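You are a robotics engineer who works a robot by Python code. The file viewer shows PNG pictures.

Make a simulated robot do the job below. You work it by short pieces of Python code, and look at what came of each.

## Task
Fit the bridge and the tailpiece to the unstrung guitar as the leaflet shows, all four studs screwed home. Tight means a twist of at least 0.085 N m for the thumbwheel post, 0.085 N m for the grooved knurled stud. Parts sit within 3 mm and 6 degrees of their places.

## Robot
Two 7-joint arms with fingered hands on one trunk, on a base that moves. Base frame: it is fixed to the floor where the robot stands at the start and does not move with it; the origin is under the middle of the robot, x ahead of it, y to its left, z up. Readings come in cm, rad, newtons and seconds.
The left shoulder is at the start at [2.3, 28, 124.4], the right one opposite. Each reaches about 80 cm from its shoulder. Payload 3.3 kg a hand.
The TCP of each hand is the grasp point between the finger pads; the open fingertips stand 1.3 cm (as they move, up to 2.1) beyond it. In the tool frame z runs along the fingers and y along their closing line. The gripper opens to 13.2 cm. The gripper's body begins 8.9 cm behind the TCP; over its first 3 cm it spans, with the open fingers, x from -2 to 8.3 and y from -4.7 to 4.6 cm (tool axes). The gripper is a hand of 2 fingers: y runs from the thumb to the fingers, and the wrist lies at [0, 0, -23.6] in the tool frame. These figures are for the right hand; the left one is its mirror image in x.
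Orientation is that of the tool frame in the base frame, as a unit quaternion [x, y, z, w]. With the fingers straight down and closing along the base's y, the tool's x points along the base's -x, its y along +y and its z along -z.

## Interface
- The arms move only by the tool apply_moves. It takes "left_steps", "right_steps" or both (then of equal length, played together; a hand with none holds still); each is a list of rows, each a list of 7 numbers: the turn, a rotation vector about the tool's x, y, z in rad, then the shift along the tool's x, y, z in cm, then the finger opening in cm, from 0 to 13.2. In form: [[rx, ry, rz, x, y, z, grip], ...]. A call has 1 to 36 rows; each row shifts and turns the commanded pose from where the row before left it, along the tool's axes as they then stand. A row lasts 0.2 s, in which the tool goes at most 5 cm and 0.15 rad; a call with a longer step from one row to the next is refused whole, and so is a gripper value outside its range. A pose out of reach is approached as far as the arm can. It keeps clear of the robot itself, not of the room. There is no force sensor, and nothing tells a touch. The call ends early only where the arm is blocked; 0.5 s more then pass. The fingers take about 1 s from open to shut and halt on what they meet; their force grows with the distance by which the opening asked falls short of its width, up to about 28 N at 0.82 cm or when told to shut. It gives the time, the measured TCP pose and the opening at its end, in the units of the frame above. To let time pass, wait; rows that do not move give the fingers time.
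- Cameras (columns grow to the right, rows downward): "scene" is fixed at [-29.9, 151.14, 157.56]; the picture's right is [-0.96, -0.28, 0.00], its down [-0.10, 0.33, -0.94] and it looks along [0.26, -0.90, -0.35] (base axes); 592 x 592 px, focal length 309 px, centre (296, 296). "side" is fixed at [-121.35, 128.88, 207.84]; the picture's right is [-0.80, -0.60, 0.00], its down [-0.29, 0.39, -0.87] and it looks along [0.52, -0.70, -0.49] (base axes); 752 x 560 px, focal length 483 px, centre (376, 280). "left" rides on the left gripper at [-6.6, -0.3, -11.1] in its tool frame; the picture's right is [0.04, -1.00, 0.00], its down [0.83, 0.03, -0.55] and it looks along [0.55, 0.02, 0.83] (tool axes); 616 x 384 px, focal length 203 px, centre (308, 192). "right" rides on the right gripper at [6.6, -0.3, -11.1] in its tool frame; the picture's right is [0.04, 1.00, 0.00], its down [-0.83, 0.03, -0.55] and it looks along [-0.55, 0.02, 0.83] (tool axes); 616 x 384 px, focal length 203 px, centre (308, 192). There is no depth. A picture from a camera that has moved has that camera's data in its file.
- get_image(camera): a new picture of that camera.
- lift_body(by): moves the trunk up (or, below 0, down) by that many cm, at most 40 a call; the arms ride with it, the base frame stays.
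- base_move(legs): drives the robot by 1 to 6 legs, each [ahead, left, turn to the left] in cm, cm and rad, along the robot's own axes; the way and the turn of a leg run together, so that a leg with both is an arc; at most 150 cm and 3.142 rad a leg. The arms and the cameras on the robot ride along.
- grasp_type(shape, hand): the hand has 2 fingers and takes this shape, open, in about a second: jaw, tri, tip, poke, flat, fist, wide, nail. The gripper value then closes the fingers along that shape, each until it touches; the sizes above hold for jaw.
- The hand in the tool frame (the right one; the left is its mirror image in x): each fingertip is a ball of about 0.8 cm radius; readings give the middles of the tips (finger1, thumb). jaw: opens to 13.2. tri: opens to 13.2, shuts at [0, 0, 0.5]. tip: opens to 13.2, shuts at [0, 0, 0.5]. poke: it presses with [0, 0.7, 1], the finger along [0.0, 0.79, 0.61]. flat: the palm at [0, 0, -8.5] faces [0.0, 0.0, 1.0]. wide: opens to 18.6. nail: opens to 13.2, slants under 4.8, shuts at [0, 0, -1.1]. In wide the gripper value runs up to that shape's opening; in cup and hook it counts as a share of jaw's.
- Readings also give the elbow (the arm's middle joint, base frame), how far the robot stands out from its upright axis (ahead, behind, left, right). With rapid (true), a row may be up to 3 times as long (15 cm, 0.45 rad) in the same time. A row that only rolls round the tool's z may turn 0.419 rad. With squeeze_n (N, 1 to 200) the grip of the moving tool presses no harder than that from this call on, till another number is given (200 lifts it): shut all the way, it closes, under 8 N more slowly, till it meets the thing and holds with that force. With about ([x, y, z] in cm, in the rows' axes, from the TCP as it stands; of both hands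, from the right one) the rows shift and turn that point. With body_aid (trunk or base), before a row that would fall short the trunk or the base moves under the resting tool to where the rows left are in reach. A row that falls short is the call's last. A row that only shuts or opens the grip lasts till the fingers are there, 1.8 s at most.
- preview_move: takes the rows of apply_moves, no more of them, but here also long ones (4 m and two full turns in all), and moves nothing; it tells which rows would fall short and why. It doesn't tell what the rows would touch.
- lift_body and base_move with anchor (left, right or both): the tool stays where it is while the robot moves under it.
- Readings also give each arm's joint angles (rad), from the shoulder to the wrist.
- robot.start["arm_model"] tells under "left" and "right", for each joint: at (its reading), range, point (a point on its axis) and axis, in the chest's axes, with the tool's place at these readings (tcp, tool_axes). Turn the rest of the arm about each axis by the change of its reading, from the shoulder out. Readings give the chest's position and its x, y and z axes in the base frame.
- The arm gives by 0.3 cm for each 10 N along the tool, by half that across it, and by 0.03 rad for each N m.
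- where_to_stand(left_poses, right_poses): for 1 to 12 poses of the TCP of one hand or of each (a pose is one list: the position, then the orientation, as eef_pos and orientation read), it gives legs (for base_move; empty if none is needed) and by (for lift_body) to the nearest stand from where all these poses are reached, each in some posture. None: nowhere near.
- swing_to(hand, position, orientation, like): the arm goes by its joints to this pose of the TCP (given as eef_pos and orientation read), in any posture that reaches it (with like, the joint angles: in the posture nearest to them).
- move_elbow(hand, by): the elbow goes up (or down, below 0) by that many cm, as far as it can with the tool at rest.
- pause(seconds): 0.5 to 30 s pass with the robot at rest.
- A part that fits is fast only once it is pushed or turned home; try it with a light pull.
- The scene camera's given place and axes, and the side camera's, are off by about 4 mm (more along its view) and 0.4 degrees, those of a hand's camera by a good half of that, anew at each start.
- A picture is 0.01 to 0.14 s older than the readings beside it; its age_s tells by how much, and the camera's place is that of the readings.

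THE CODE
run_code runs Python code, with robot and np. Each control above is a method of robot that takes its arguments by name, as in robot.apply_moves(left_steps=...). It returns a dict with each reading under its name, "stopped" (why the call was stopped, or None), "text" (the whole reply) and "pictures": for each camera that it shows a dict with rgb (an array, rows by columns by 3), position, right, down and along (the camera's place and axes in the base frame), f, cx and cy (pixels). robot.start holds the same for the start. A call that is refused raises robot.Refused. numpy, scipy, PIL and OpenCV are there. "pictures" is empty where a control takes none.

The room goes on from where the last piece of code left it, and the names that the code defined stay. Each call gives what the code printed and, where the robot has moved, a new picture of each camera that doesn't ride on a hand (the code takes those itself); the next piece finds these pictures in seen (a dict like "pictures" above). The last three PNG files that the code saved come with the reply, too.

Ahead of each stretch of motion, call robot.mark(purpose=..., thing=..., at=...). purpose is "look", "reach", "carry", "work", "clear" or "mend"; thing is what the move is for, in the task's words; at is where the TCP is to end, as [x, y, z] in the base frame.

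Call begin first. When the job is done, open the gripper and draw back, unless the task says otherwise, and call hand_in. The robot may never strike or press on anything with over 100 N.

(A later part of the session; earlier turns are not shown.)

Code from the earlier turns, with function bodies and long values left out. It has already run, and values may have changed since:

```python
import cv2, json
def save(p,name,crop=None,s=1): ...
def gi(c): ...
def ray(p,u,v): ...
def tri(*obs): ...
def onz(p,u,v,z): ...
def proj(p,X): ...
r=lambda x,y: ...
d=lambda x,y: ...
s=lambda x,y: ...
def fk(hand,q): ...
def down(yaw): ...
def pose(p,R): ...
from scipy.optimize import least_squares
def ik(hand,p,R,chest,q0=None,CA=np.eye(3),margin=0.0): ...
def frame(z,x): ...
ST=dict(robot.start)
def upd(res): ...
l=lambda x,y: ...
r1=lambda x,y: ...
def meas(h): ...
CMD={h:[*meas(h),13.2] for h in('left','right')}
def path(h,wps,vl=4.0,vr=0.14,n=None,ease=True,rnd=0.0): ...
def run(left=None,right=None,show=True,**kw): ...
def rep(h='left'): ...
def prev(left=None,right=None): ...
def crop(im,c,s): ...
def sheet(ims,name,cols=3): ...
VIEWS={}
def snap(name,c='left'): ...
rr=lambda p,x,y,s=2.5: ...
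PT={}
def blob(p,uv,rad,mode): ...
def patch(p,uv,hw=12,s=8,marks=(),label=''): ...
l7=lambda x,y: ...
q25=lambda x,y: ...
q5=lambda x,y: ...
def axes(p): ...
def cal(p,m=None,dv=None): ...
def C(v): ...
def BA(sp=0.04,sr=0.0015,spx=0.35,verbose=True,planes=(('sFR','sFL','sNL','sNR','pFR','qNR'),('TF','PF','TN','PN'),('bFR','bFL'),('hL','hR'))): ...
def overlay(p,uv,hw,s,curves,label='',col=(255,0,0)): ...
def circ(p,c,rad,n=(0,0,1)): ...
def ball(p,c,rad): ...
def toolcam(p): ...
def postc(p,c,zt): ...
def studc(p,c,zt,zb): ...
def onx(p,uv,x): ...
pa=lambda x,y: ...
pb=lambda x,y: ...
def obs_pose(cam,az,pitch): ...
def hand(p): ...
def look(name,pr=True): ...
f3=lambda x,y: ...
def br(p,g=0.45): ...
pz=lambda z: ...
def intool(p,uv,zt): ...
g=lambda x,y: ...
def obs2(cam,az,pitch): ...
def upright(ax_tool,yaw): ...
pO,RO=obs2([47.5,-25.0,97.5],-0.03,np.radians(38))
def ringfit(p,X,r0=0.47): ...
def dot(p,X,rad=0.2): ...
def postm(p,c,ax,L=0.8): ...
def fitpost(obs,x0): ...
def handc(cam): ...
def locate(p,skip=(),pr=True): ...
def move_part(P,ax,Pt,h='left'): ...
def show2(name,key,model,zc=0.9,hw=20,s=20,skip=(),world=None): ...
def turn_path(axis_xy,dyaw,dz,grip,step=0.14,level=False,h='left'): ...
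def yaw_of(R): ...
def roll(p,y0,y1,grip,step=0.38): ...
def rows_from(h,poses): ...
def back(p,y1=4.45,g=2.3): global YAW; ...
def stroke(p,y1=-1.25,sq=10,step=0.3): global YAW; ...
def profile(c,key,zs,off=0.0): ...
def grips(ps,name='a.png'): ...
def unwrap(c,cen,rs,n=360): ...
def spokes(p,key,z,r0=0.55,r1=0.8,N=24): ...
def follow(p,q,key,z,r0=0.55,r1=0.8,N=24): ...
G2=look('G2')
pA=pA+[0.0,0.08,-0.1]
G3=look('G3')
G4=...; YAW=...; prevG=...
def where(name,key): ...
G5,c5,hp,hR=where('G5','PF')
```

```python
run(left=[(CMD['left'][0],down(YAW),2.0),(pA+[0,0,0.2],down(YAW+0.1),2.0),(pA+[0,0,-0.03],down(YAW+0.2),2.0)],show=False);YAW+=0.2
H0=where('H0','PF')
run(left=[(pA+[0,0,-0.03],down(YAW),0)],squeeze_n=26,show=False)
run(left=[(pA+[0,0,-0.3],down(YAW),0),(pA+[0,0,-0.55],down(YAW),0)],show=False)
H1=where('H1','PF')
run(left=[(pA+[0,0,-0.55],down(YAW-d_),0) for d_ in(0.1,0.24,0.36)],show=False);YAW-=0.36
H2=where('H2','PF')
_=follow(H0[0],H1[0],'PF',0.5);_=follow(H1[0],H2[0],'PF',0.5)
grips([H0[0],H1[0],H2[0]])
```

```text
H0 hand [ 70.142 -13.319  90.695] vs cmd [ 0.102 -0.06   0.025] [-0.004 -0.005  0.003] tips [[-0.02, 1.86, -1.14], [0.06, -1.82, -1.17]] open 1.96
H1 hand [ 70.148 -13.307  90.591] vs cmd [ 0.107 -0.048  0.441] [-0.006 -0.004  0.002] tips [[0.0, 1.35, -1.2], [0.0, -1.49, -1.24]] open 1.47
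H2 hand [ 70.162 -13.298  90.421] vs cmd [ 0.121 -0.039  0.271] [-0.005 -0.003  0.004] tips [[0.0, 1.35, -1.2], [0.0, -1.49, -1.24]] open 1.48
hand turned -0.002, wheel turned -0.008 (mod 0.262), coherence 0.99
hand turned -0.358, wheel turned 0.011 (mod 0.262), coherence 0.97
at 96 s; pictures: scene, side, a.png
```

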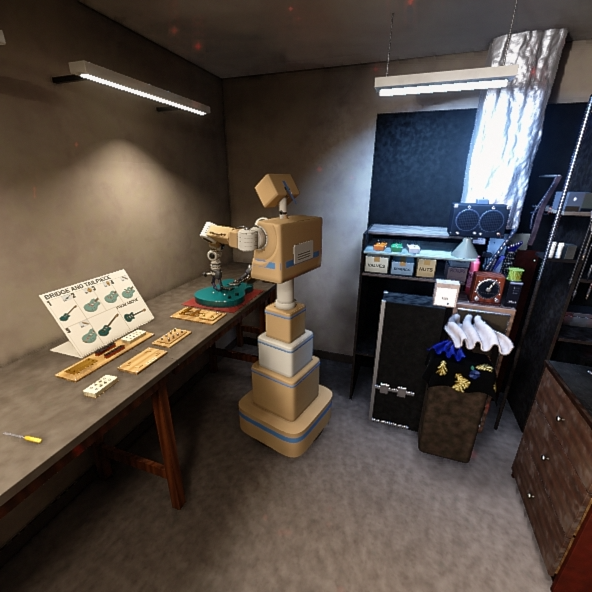

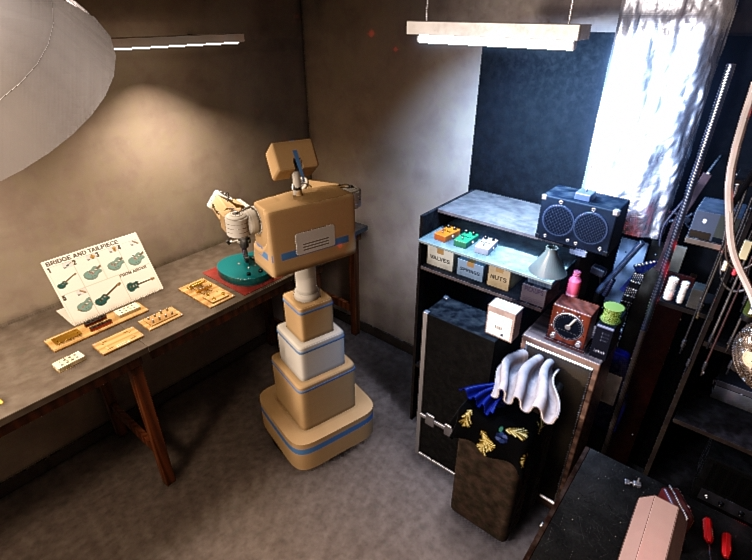

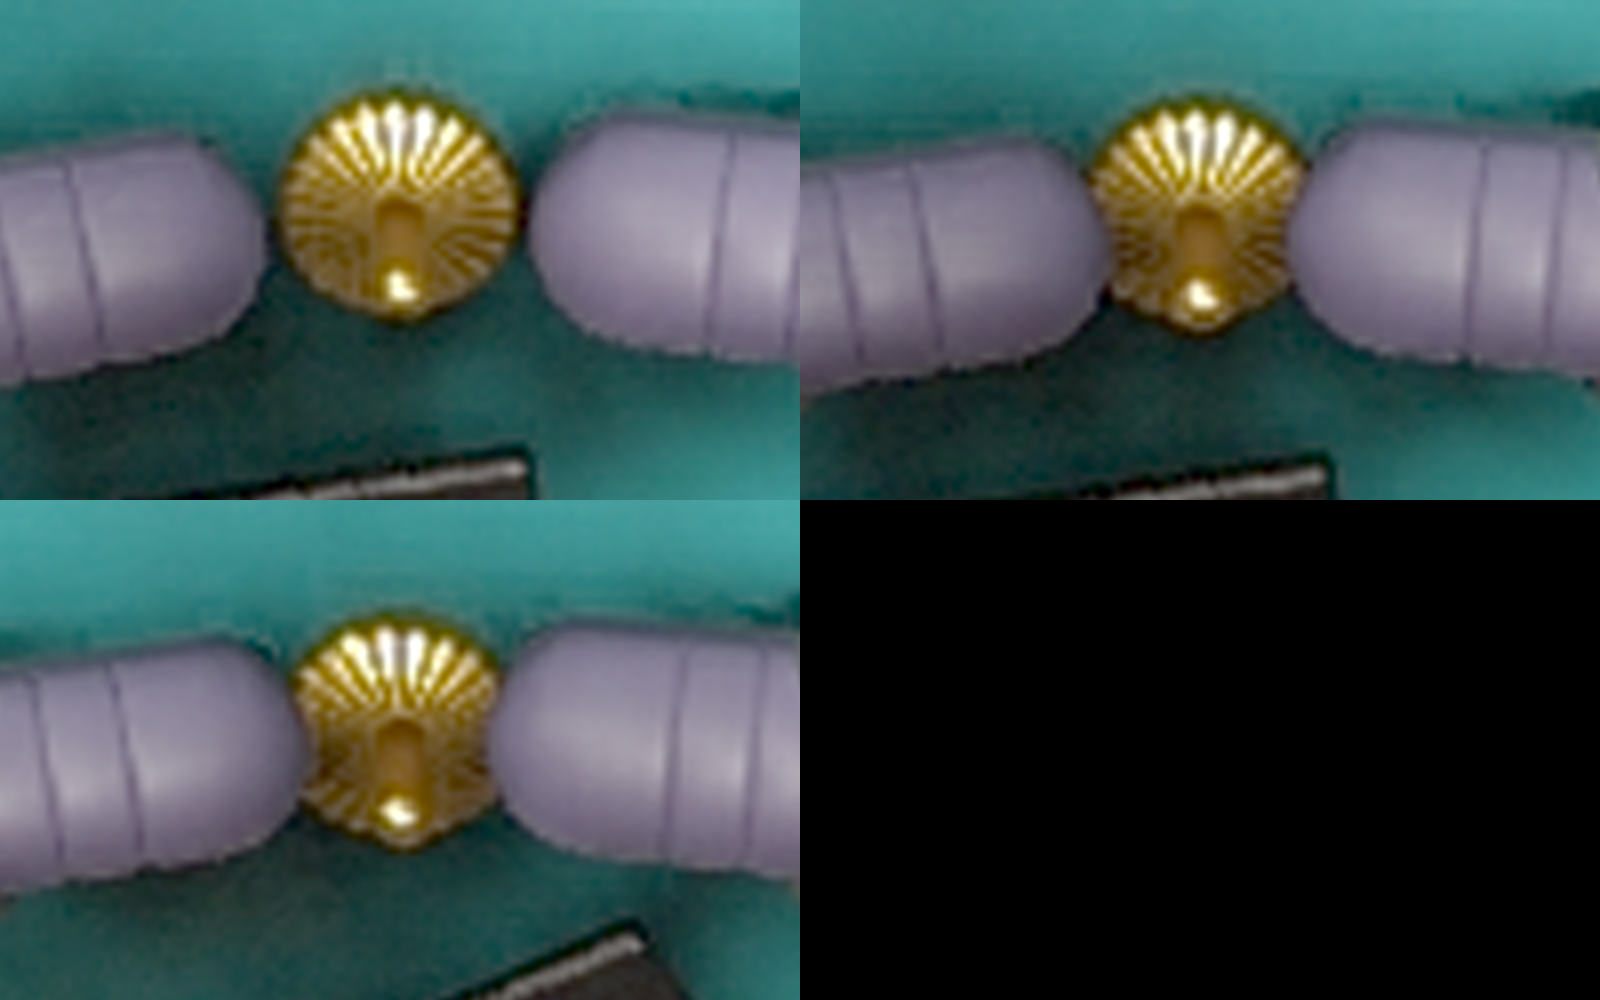

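```python
def relyaw(p,q,zplane=90.7):
    """precise change of the hand's pose between two near pictures, from tracked corners on the guitar"""
    c=cal(p);a=cv2.cvtColor(p['rgb'],cv2.COLOR_RGB2GRAY);b=cv2.cvtColor(q['rgb'],cv2.COLOR_RGB2GRAY)
    m=np.zeros_like(a);m[4:165,4:612]=255;m[4:380,4:130]=255;m[4:380,500:612]=255
    P=cv2.goodFeaturesToTrack(a,200,0.02,6,mask=m);Q,st,er=cv2.calcOpticalFlowPyrLK(a,b,P,None,winSize=(15,15),maxLevel=2)
    P=P[st[:,0]==1,0]+0.5;Q=Q[st[:,0]==1,0]+0.5
    X=[]
    for u in P:
        o,d=ray(c,*u);x=onz(c,*u,zplane) if d[2]<-0.05 else o+d*150
        if np.linalg.norm(x[:2]-[66,-12])>19: x=onz(c,*u,86) if d[2]<-0.05 else x
        if x[0]<46: x=o+d*100
        X.append(x)
    def f(dv): 
        k=cal(p,dv=dv);return np.concatenate([proj(k,x)-u for x,u in zip(X,Q)])/0.1
    s_=least_squares(f,np.zeros(6),loss='cauchy',x_scale=[1,1,1,.05,.05,.05]);sd=np.sqrt(np.diag(np.linalg.inv(s_.jac.T@s_.jac)))
    print(len(P),'pts; move',s_.x[:3],'turn mrad',s_.x[3:]*1000,'sd',sd[3:]*1000,'median res',np.median(abs(s_.fun))*0.1)
H2b=look('H2b',pr=False)
run(left=[(CMD['left'][0],down(YAW),2.2)],show=False)
H3=where('H3','PF')
relyaw(H2[0],H2b);relyaw(H2b,H3[0]);relyaw(VIEWS['L27'],G3)
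_=follow(H2[0],H3[0],'PF',0.5)
grips([H2b,H3[0]])
```

```text
H3 hand [ 70.141 -13.288  90.286] vs cmd [ 0.101 -0.029  0.136] [-0.004 -0.001  0.004] tips [[0.01, 1.62, -1.3], [0.02, -1.79, -1.25]] open 2.05
44 pts; move [-0.    -0.001 -0.001] turn mrad [0.039 0.028 0.028] sd [0.33  0.106 0.074] median res 0.013044794199032594
43 pts; move [-0.027 -0.017 -0.149] turn mrad [ 1.22  -0.383 -1.655] sd [0.738 0.194 0.152] median res 0.21586419686151714
51 pts; move [-0.008  0.02   0.021] turn mrad [-0.561  0.155 -1.594] sd [0.205 0.228 0.136] median res 0.08604104198466445
hand turned 0.000, wheel turned -0.010 (mod 0.262), coherence 0.99
at 97 s; pictures: scene, side, a.png
```

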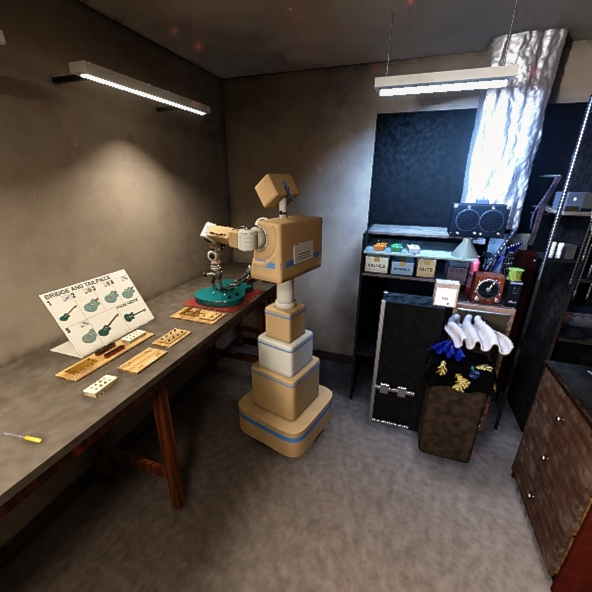

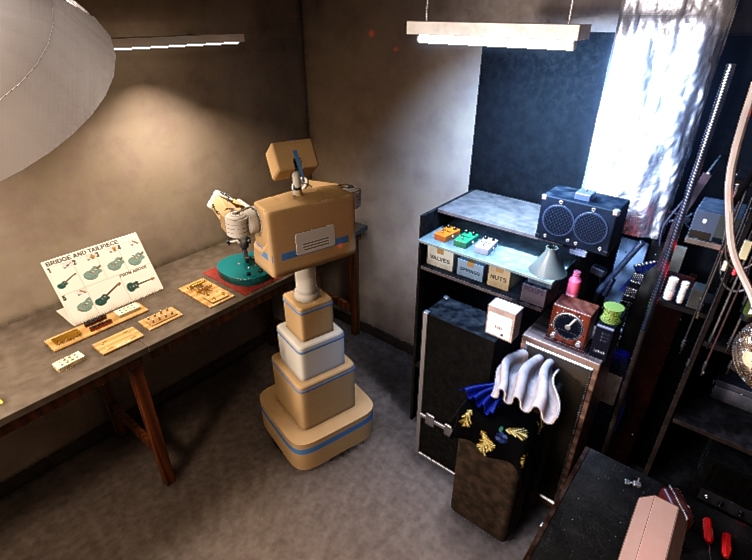

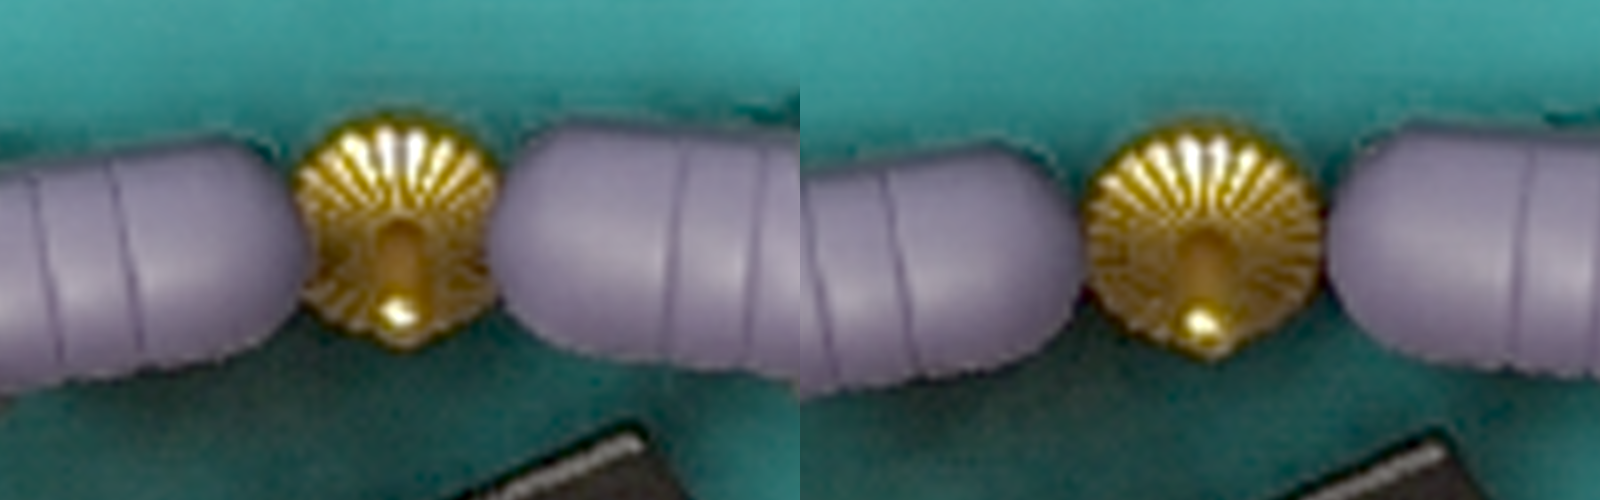

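```python
pP=pA.copy();pP[2]=89.72
run(left=[(CMD['left'][0],down(YAW),0)],squeeze_n=200,show=False)
run(left=[(pP+[0,0,0.2],down(YAW),0),(pP,down(YAW),0)],show=False)
H4=where('H4','PF')
run(left=[(pP,down(YAW-d_),0) for d_ in(0.1,0.24,0.36)],show=False);YAW-=0.36
H5=where('H5','PF')
_=follow(H3[0],H4[0],'PF',0.5);_=follow(H4[0],H5[0],'PF',0.5)
grips([H4[0],H5[0]])
```

```text
H4 hand [ 70.221 -13.28   90.258] vs cmd [ 0.181 -0.022  0.538] [-0.004 -0.005  0.004] tips [[0.08, 1.46, -1.36], [-0.02, -1.29, -1.32]] open 1.43
H5 hand [ 70.357 -13.197  90.245] vs cmd [0.316 0.062 0.525] [-0.007 -0.005  0.008] tips [[-0.05, 1.25, -1.36], [-0.02, -1.4, -1.37]] open 1.52
hand turned 0.001, wheel turned 0.003 (mod 0.262), coherence 1.00
hand turned -0.357, wheel turned 0.011 (mod 0.262), coherence 0.97
at 100 s; pictures: scene, side, a.png
```

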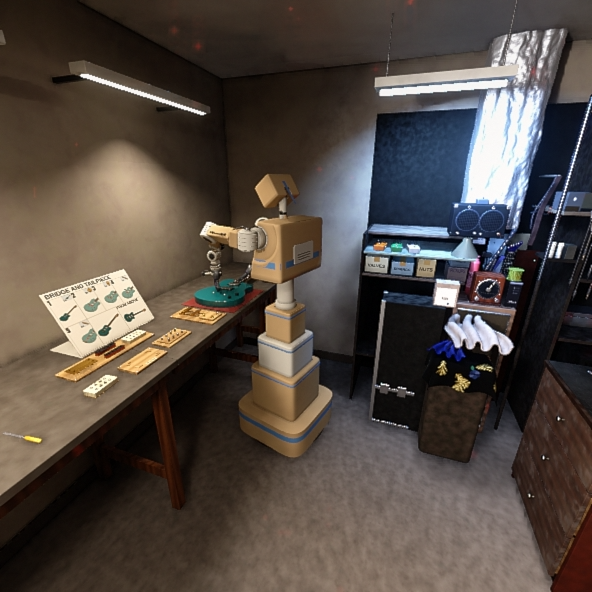

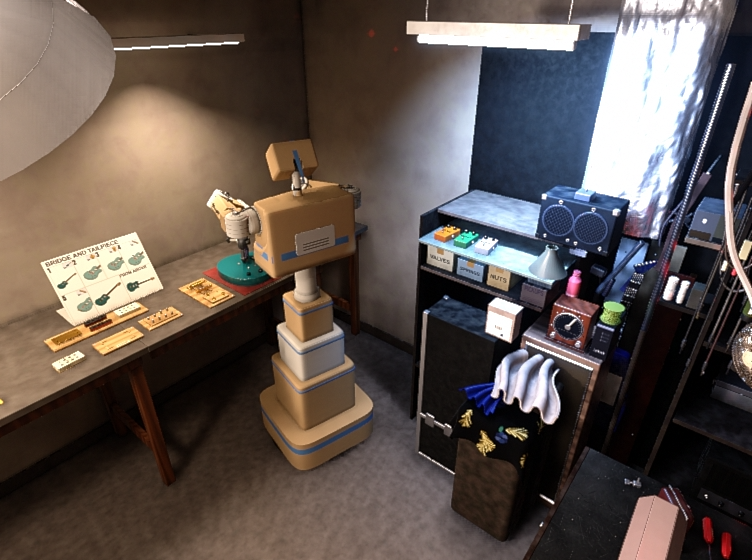

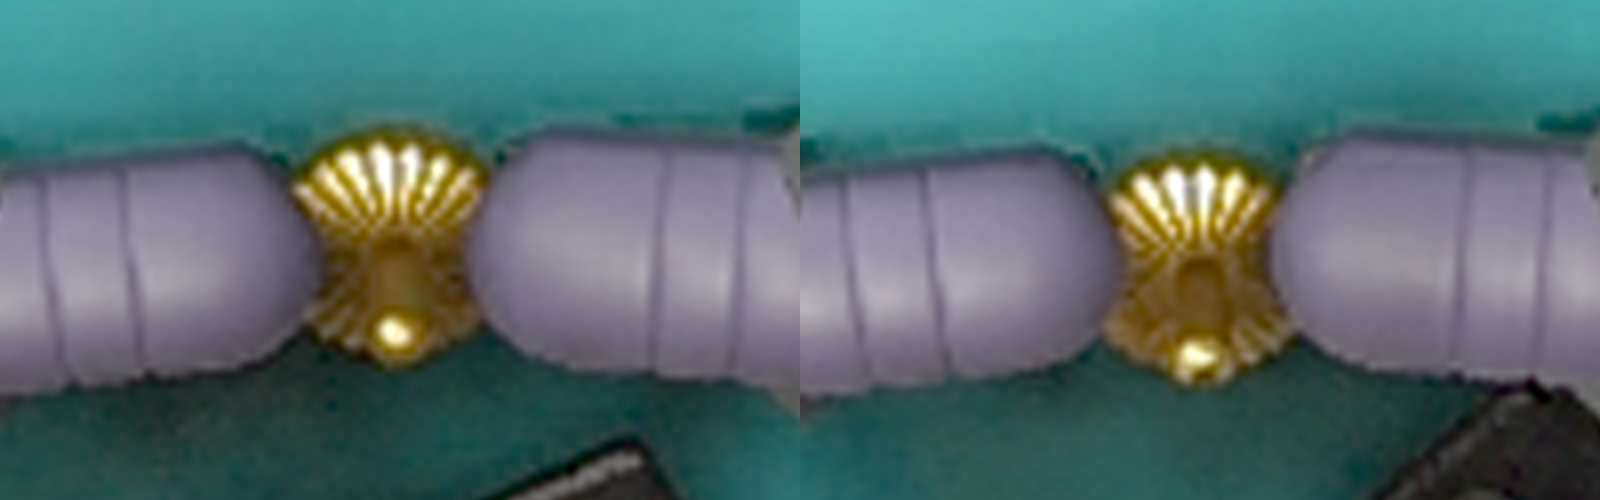

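```python
robot.mark(purpose='clear',thing='thumbwheel post',at=[70.0,-13.3,93.5])
run(left=[(pP+[0,0,0.6],down(YAW),0.0),(pP+[0,0,0.75],down(YAW),2.4),(pP+[0,0,0.75],down(YAW),2.8)],show=False)
c4=C('L4')
PB=onz(c4,392.0,141.3,88.38);PS1=onz(c4,349.7,186.0,89.25);PS2=onz(c4,352.0,100.8,89.25);print(PB,PS1,PS2,onz(c4,307.0,148.3,88.38))
robot.mark(purpose='reach',thing='thumbwheel post',at=[float(PB[0]),float(PB[1]),87.6])
YB=3.87
tb=np.array([PB[0]-0.05,PB[1]+0.05,89.4])
pl=path('left',[(pP+[0,0,3.3],down(YAW),3.0,1.6),([67,-6,96],down(1.5),3.0),([56.5,16.5,94.5],down(YB-0.25),3.0),(tb+[0,0,2],down(YB),3.0,2.0),(tb,down(YB),3.0,1.2)],vr=0.145,rnd=0.8)
print(len(pl));run(left=pl);YAW=YB
L30=look('L30');c=cal(L30)
sheet([overlay(br(c,0.6),np.array([308,190]),70,8,postm(c,PB,[0,0,1])+[ball(toolcam(L30),x,0.8) for x in L30['tips']])[150:900]],'a.png',1)
```

```text
[55.391 18.839 88.38 ] [60.388 18.575 89.25 ] [55.168 13.779 89.25 ] [60.152 13.586 88.38 ]
27
left t 107.7 pos [55.28 18.82 89.39] err [-0.061 -0.069 -0.01 ] roterr [-0.002 -0.005  0.008] open 2.85 q [1.538, 1.23, -2.103, 2.325, -1.138, -0.396, 2.047]
L30 hand [55.377 18.623 89.376] vs cmd [ 0.035 -0.266 -0.024] [-0.001 -0.006  0.005] tips [[-0.03, 2.32, -0.97], [-0.02, -2.28, -1.15]]
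at 108 s; pictures: scene, side, a.png
```

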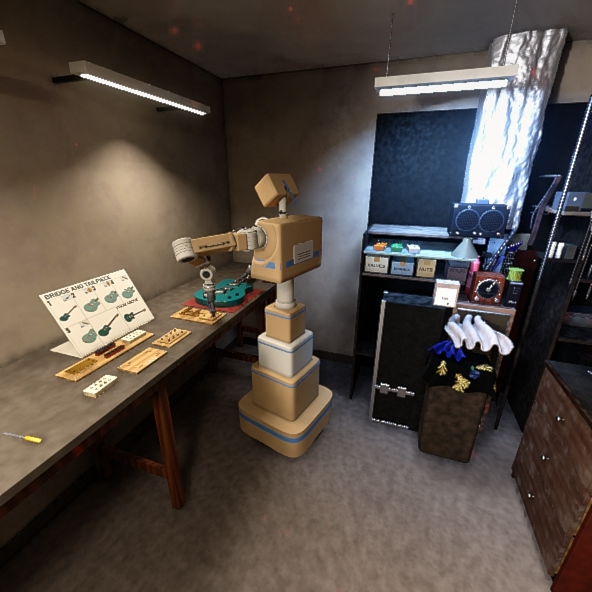

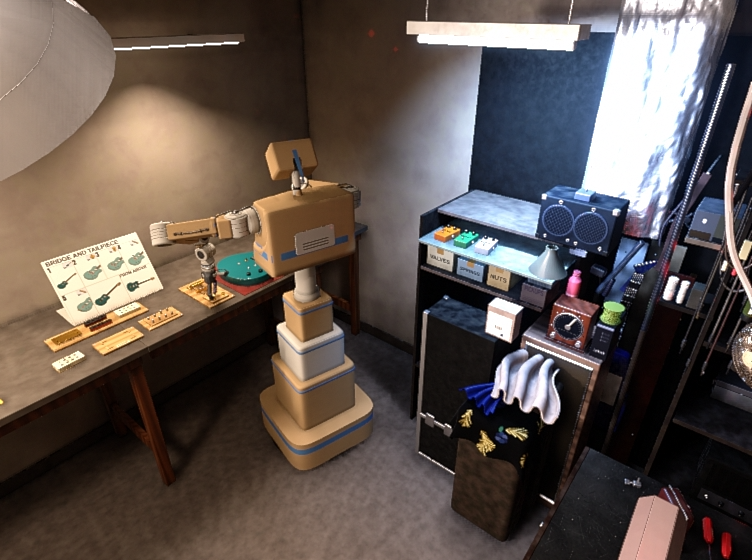

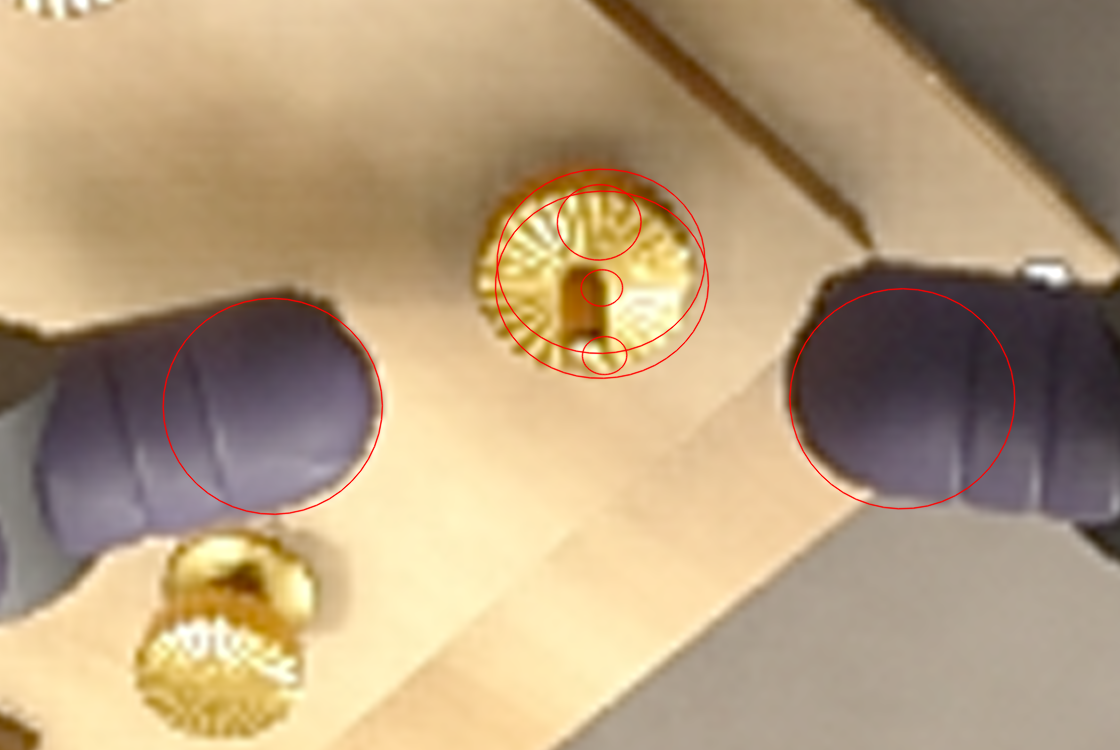

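```python
w=intool(L30,(238+585/8,120+435/8),1.0);m_=onx(toolcam(L30),(238+583/8,120+548/8),0);print(w,m_)
sh=down(YB).apply([w[0]-0.03,w[1]-m_[1],0]);print(sh)
pB=CMD['left'][0]+sh;pB[2]=87.5
run(left=path('left',[(pB,down(YB),2.9)],vl=0.7))
L31=look('L31')
run(left=[(pB,down(YB),0.0)],squeeze_n=6)
L32=look('L32')
grips([L31,L32])
```

```text
[ 0.118 -0.014  1.   ] [ 0.     0.029 -0.956]
[0.037 0.091 0.   ]
left t 108.9 pos [55.39 18.83 87.69] err [ 0.012 -0.15   0.19 ] roterr [-0.002 -0.007  0.008] open 3.02 q [1.477, 1.213, -2.112, 2.267, -1.075, -0.428, 1.991]
L31 hand [55.265 18.724 87.675] vs cmd [-0.114 -0.255  0.175] [-0.001 -0.008  0.005] tips [[-0.05, 2.25, -1.16], [0.05, -2.29, -1.28]]
left t 109.6 pos [55.32 18.85 87.59] err [-0.058 -0.13   0.09 ] roterr [-0.002 -0.005  0.008] open 2.08 q [1.477, 1.213, -2.112, 2.267, -1.073, -0.428, 1.99]
L32 hand [55.237 18.705 87.618] vs cmd [-0.142 -0.275  0.118] [-0.002 -0.007  0.005] tips [[0.0, 1.64, -1.21], [0.01, -1.68, -1.17]]
at 110 s; pictures: scene, side, a.png
```

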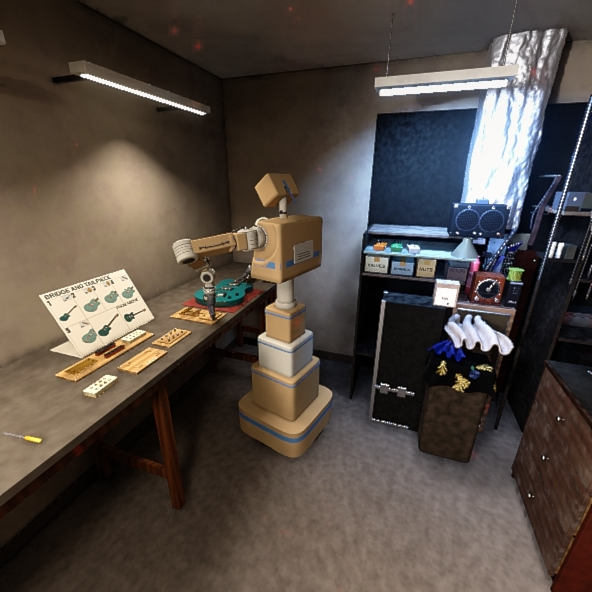

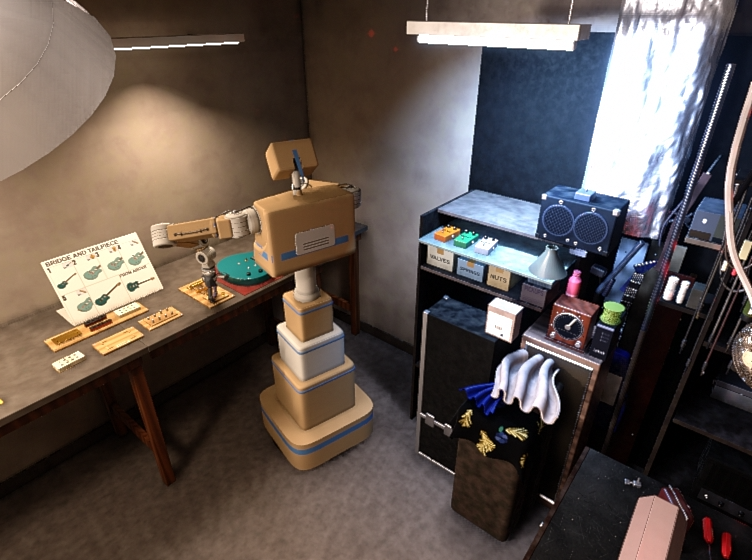

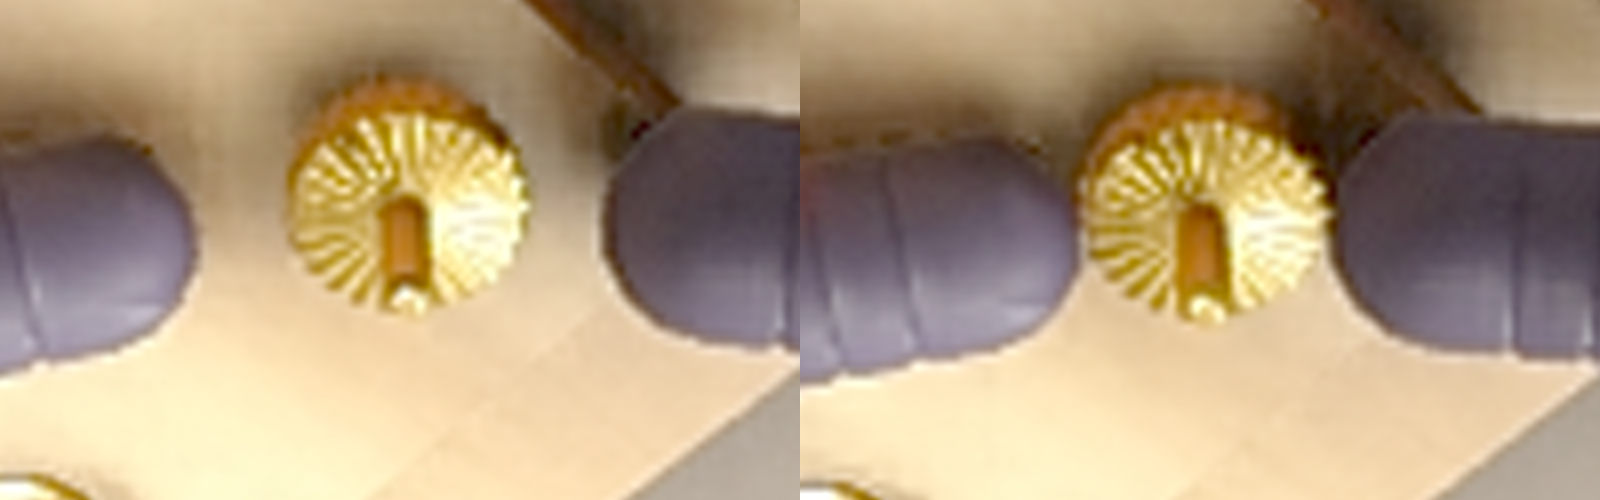

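```python
robot.mark(purpose='carry',thing='thumbwheel post',at=[62.7,-13.0,91.6])
run(left=[(pB+[0,0,0.17],down(YB),0.0)]*3)
L33=look('L33')
if ST['left_opening']<1.7:
    run(left=[(pB+[0,0,z],down(YB),0.0) for z in (0.6,1.3,2.1,2.9)])
L34=look('L34')
grips([L33,L34])
```

```text
left t 110.4 pos [55.35 18.87 87.61] err [-0.028 -0.11  -0.06 ] roterr [-0.002 -0.007  0.008] open 1.44 q [1.477, 1.213, -2.112, 2.269, -1.075, -0.429, 1.993]
L33 hand [55.26  18.729 87.641] vs cmd [-0.119 -0.251 -0.029] [-0.002 -0.008  0.005] tips [[-0.01, 1.29, -1.18], [0.04, -1.63, -1.2]]
left t 111.6 pos [55.41 18.89 90.38] err [ 0.032 -0.09  -0.02 ] roterr [-0.003 -0.008  0.008] open 1.14 q [1.557, 1.248, -2.073, 2.349, -1.183, -0.37, 2.066]
L34 hand [55.368 18.802 90.369] vs cmd [-0.01  -0.178 -0.031] [ 0.    -0.007  0.005] tips [[0.02, 1.31, -1.12], [0.07, -1.63, -1.05]]
at 112 s; pictures: scene, side, a.png
```

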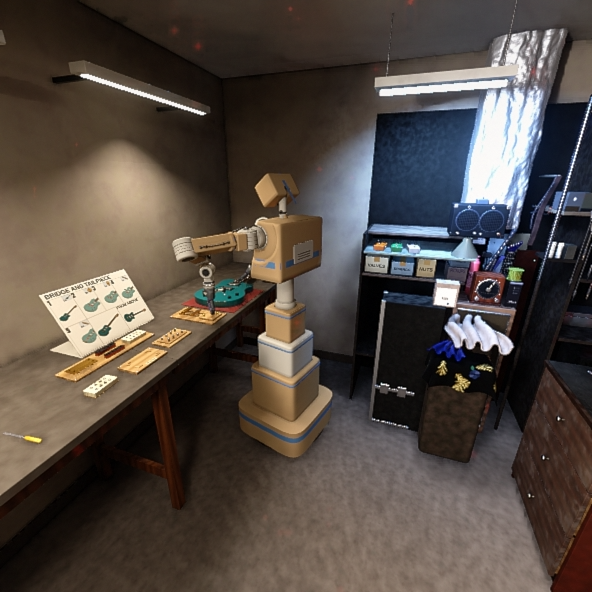

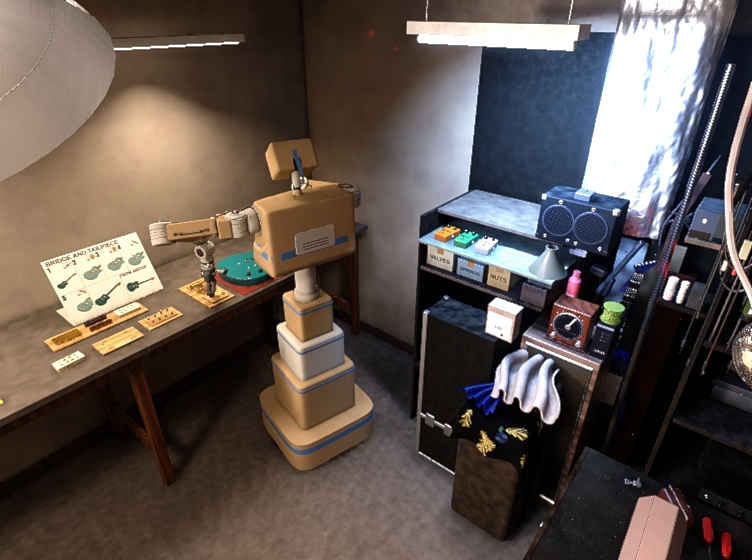

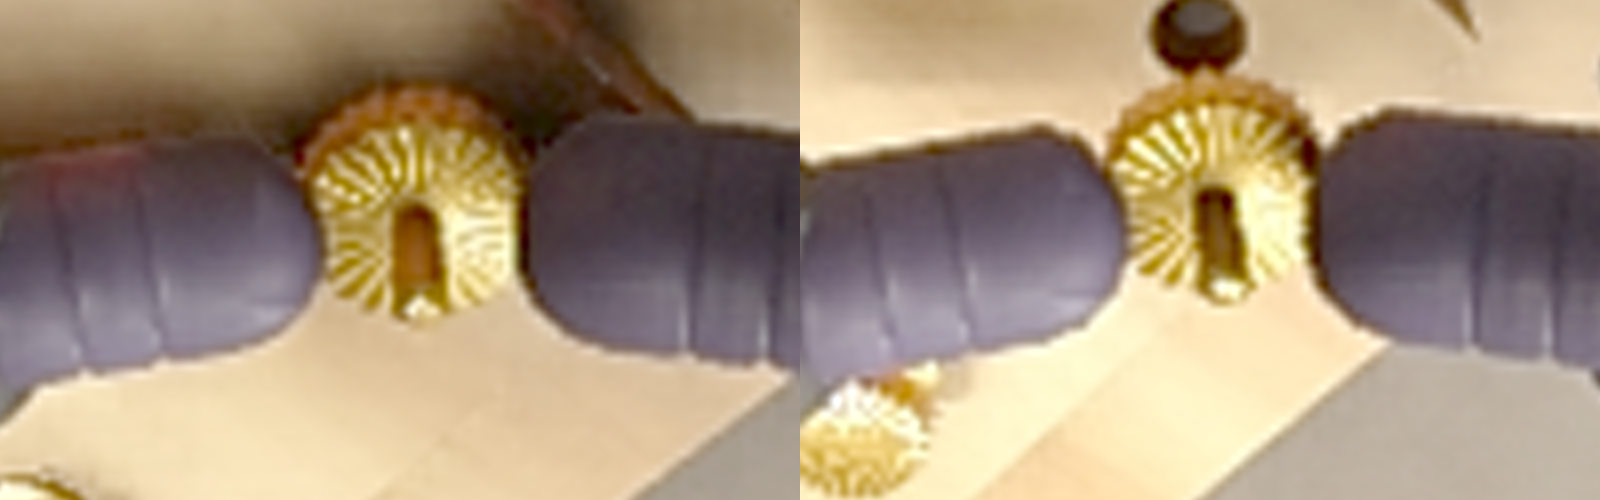

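```python
ct=np.array([0.1,-0.17,-0.3]);at=np.array([0,-0.04,-1.0]);at/=np.linalg.norm(at)
Y2=4.05;R2_=upright(at,Y2)
tgt=np.array([*PT['PN'][:2],91.8])-R2_.apply(ct-1.25*at)-np.array([0.08,0.02,0]);print(tgt)
pl=path('left',[([56,16.5,95.3],down(YB+0.03),0,2.2),([62,-9.5,95.8],R2_,0,3.0),(tgt,R2_,0,1.5)],rnd=1.0)
pr=path('right',[(CMD['right'][0]+[-0.5,-3,0],RO,0.6)],vl=0.7)
prev(left=pl,right=pr)
run(left=pl,right=pr);YAW=Y2
cl,cr,hp,hR=show2('L35','PN',postm,zc=2.0,skip=['PF'])
```

```text
[ 62.706 -13.175  92.743]
16 rows: every row is in reach
left fingertips at the last pose, as now bent (base frame): [[63.9, -14.1, 93.8], [61.6, -12.3, 93.9]]
right fingertips at the last pose, as now bent (base frame): [[59.9, -27.0, 95.3], [59.9, -29.2, 95.3]]
left t 115.8 pos [ 62.85 -13.22  92.73] err [ 0.144 -0.045 -0.013] roterr [-0.006 -0.005  0.007] open 1.14 q [1.66, 0.037, -1.991, 1.466, -1.178, 0.148, 2.653]
right t 115.8 pos [ 59.64 -28.11  95.68] err [-0.174 -0.026 -0.187] roterr [0.001 0.029 0.019] open 0.53 q [1.62, -0.211, -2.26, 2.063, -1.433, -1.073, 2.232]
L35 hand [ 62.885 -13.208  92.7  ] vs cmd [ 0.178 -0.033 -0.044] [-0.003 -0.007  0.005] tips [[0.02, 1.31, -1.12], [0.07, -1.63, -1.05]]
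 located left [-0.087 -0.016  0.047] [('TF', 0.1), ('TN', 0.2), ('o0', 0.4), ('o2', 0.3), ('o5', 0.2)]
 located right [-0.043 -0.004 -0.011] [('TN', 0.2), ('o5', 0.2)]
hand [ 62.787 -13.219  92.745] [ 0.081 -0.043  0.002]
part [ 62.721 -13.042  93.051] [-0.007  0.003  1.   ] rel [-0.002 -0.063  2.283]
at 116 s; pictures: scene, side, a.png
```

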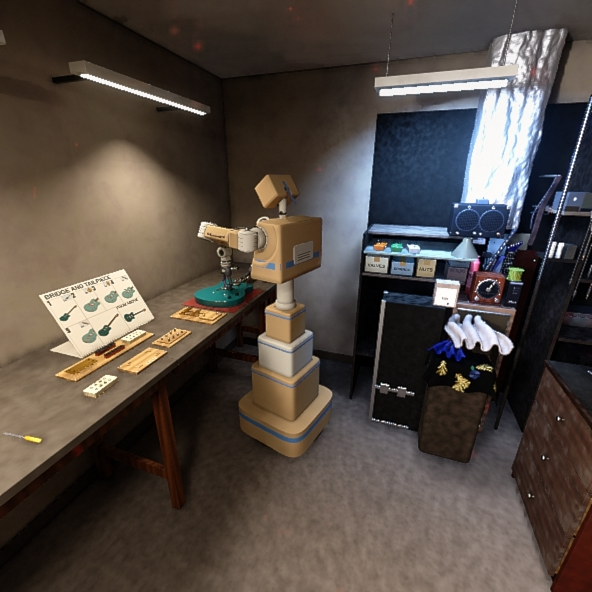

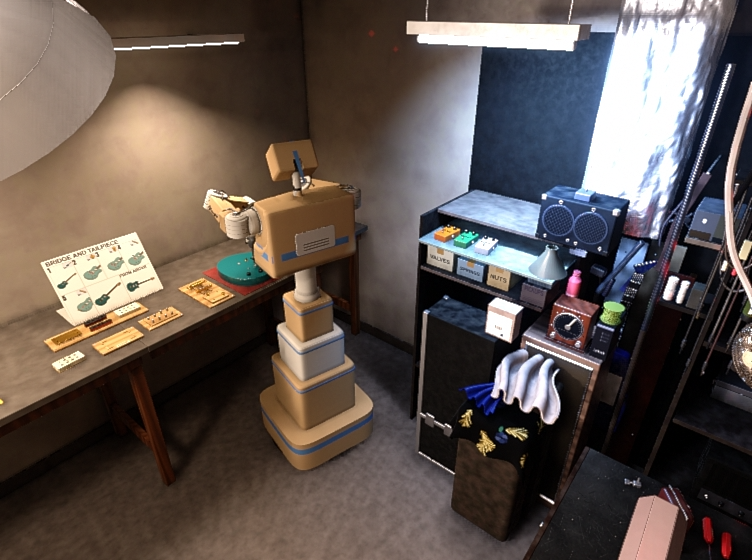

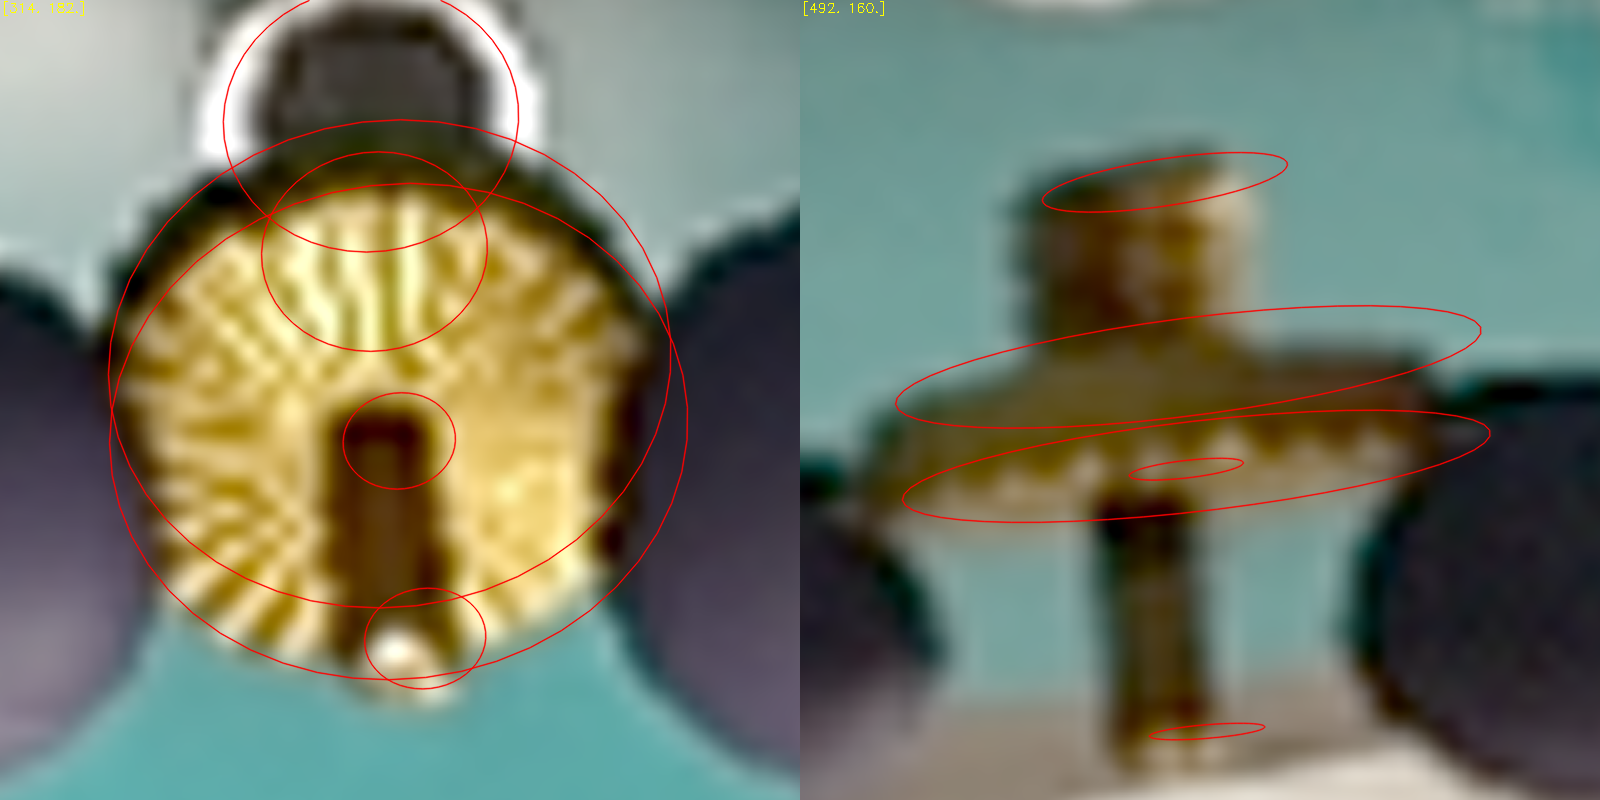

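```python
cl=locate(VIEWS['L35'],skip=['PF']);cr=locate(VIEWS['L35r'],skip=['PF','o0'])
c_,ax=fitpost([(cl,0,312.9,184.5),(cr,0,489.25,164.25),(cl,1.1,314.1,194.75),(cr,1.1,490.25,177.5),(cr,-1.25,488.75,149.25)],[62.7,-13,93.1])
hp,hR=handc(cl);ct,at=hR.inv().apply(c_-hp),hR.inv().apply(ax);tip=c_-1.25*ax
print(c_,ax,'tip rel',tip-PT['PN'],'in tool',ct,at)
pn_,Rn=move_part(tip,ax,[*PT['PN'][:2],91.05])
run(left=path('left',[(pn_,Rn,0)],vl=0.5,vr=0.035))
cl,cr,hp,hR=show2('L36','PN',postm,zc=1.1,skip=['PF'])
```

```text
located left [-0.087 -0.01   0.05 ] [('TF', 0.1), ('PN', 0.6), ('TN', 0.2), ('o0', 0.4), ('o2', 0.4), ('o5', 0.3)]
 located right [-0.042 -0.007 -0.012] [('PN', 0.1), ('TN', 0.2), ('o5', 0.2)]
res [-0.4 -0.2  0.6  0.  -0.6 -0.   0.6 -0.1 -0.   0.3  0.   0. ]
[ 62.786 -13.111  93.102] [0.017 0.022 1.   ] tip rel [ 0.041 -0.159  1.086] in tool [ 0.081 -0.075 -0.353] [ 0.029 -0.032 -0.999]
left t 116.7 pos [ 62.8  -13.17  92.  ] err [ 0.15  -0.135  0.062] roterr [-0.004 -0.005  0.007] open 1.14 q [1.646, 0.012, -2.007, 1.447, -1.185, 0.133, 2.658]
L36 hand [ 62.767 -13.196  91.99 ] vs cmd [ 0.117 -0.161  0.051] [-0.003 -0.008  0.007] tips [[0.02, 1.31, -1.12], [0.07, -1.63, -1.05]]
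 located left [0.07  0.095 0.012] [('TF', 0.0), ('TN', 0.2), ('o0', 0.3), ('o2', 0.1), ('o5', 0.2)]
 located right [-0.016  0.021 -0.017] [('TN', 0.2), ('o5', 0.2)]
hand [ 62.829 -13.097  92.001] [ 0.179 -0.062  0.063]
part [ 62.821 -13.002  92.358] [-0.001 -0.001  1.   ] rel [ 0.097 -0.023  1.591]
at 117 s; pictures: scene, side, a.png
```

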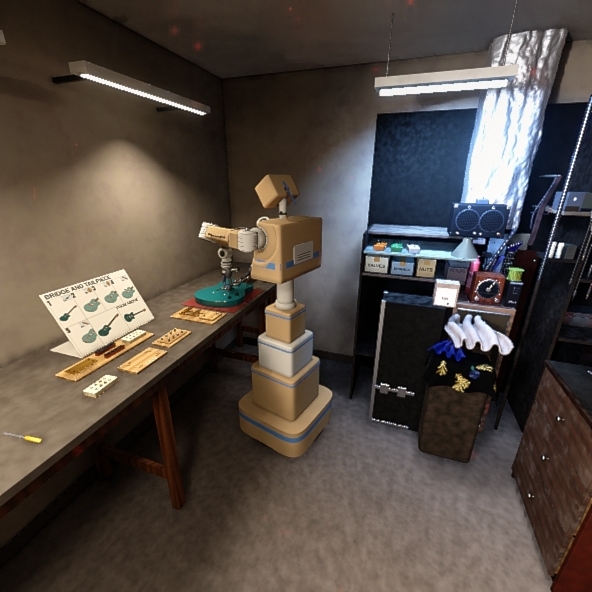

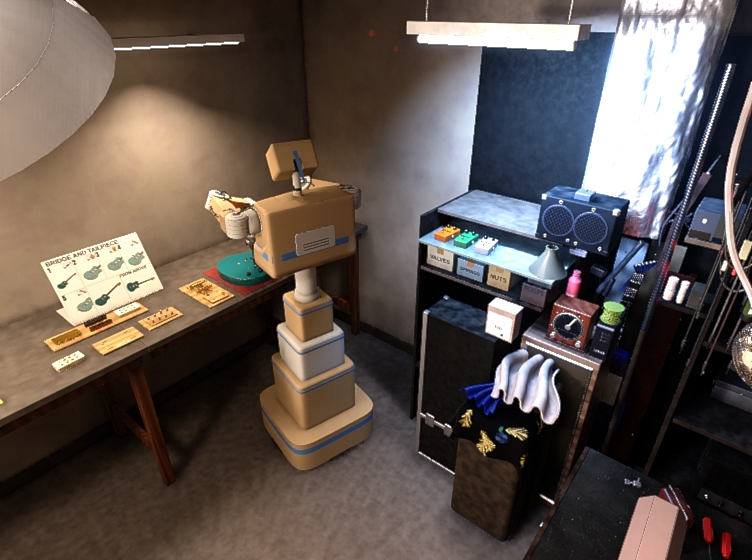

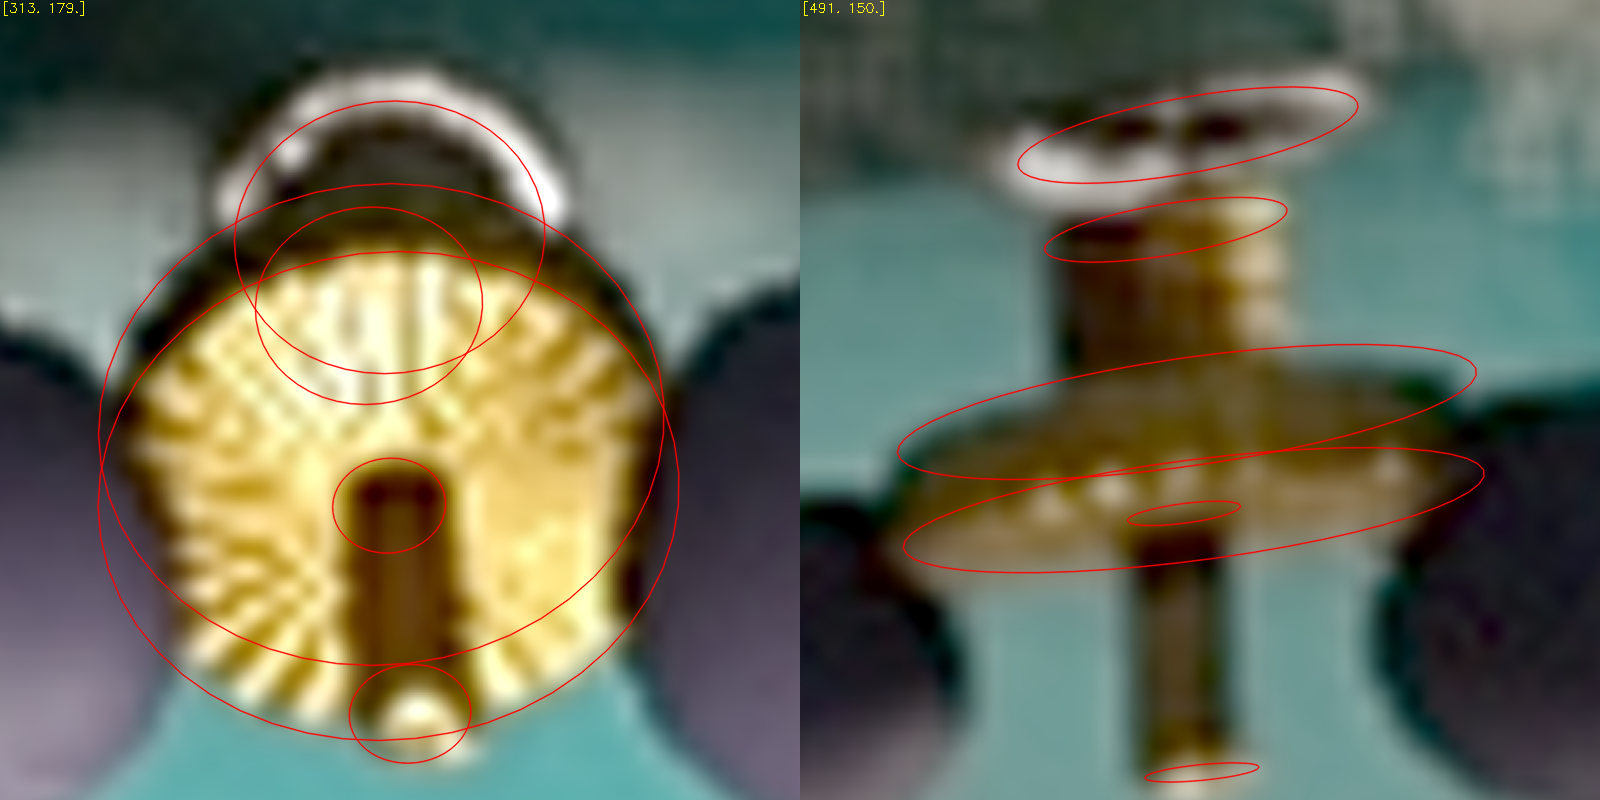

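```python
run(left=path('left',[(pn_+[-0.075,0.015,-0.2],Rn,0),(pn_+[-0.075,0.015,-0.76],Rn,0)],vl=0.3))
cl,cr,hp,hR=show2('L37','PN',postm,zc=0.9,skip=['PF'])
```

```text
left t 117.7 pos [ 62.73 -13.07  91.41] err [ 0.155 -0.05   0.232] roterr [-0.006 -0.006  0.009] open 1.16 q [1.632, 0.01, -2.012, 1.442, -1.178, 0.12, 2.656]
L37 hand [ 62.869 -13.192  91.366] vs cmd [ 0.294 -0.172  0.188] [-0.004 -0.008  0.006] tips [[0.02, 1.31, -1.12], [0.05, -1.37, -1.18]]
 located left [-0.123  0.098  0.041] [('TF', 0.2), ('TN', 0.2), ('o0', 0.4), ('o2', 0.3), ('o5', 0.1)]
 located right [-0.024  0.015 -0.011] [('TN', 0.2), ('o5', 0.2)]
hand [ 62.734 -13.086  91.407] [ 0.16  -0.066  0.229]
part [ 62.727 -12.991  91.764] [-0.001  0.     1.   ] rel [ 0.003 -0.012  0.997]
at 118 s; pictures: scene, side, a.png
```

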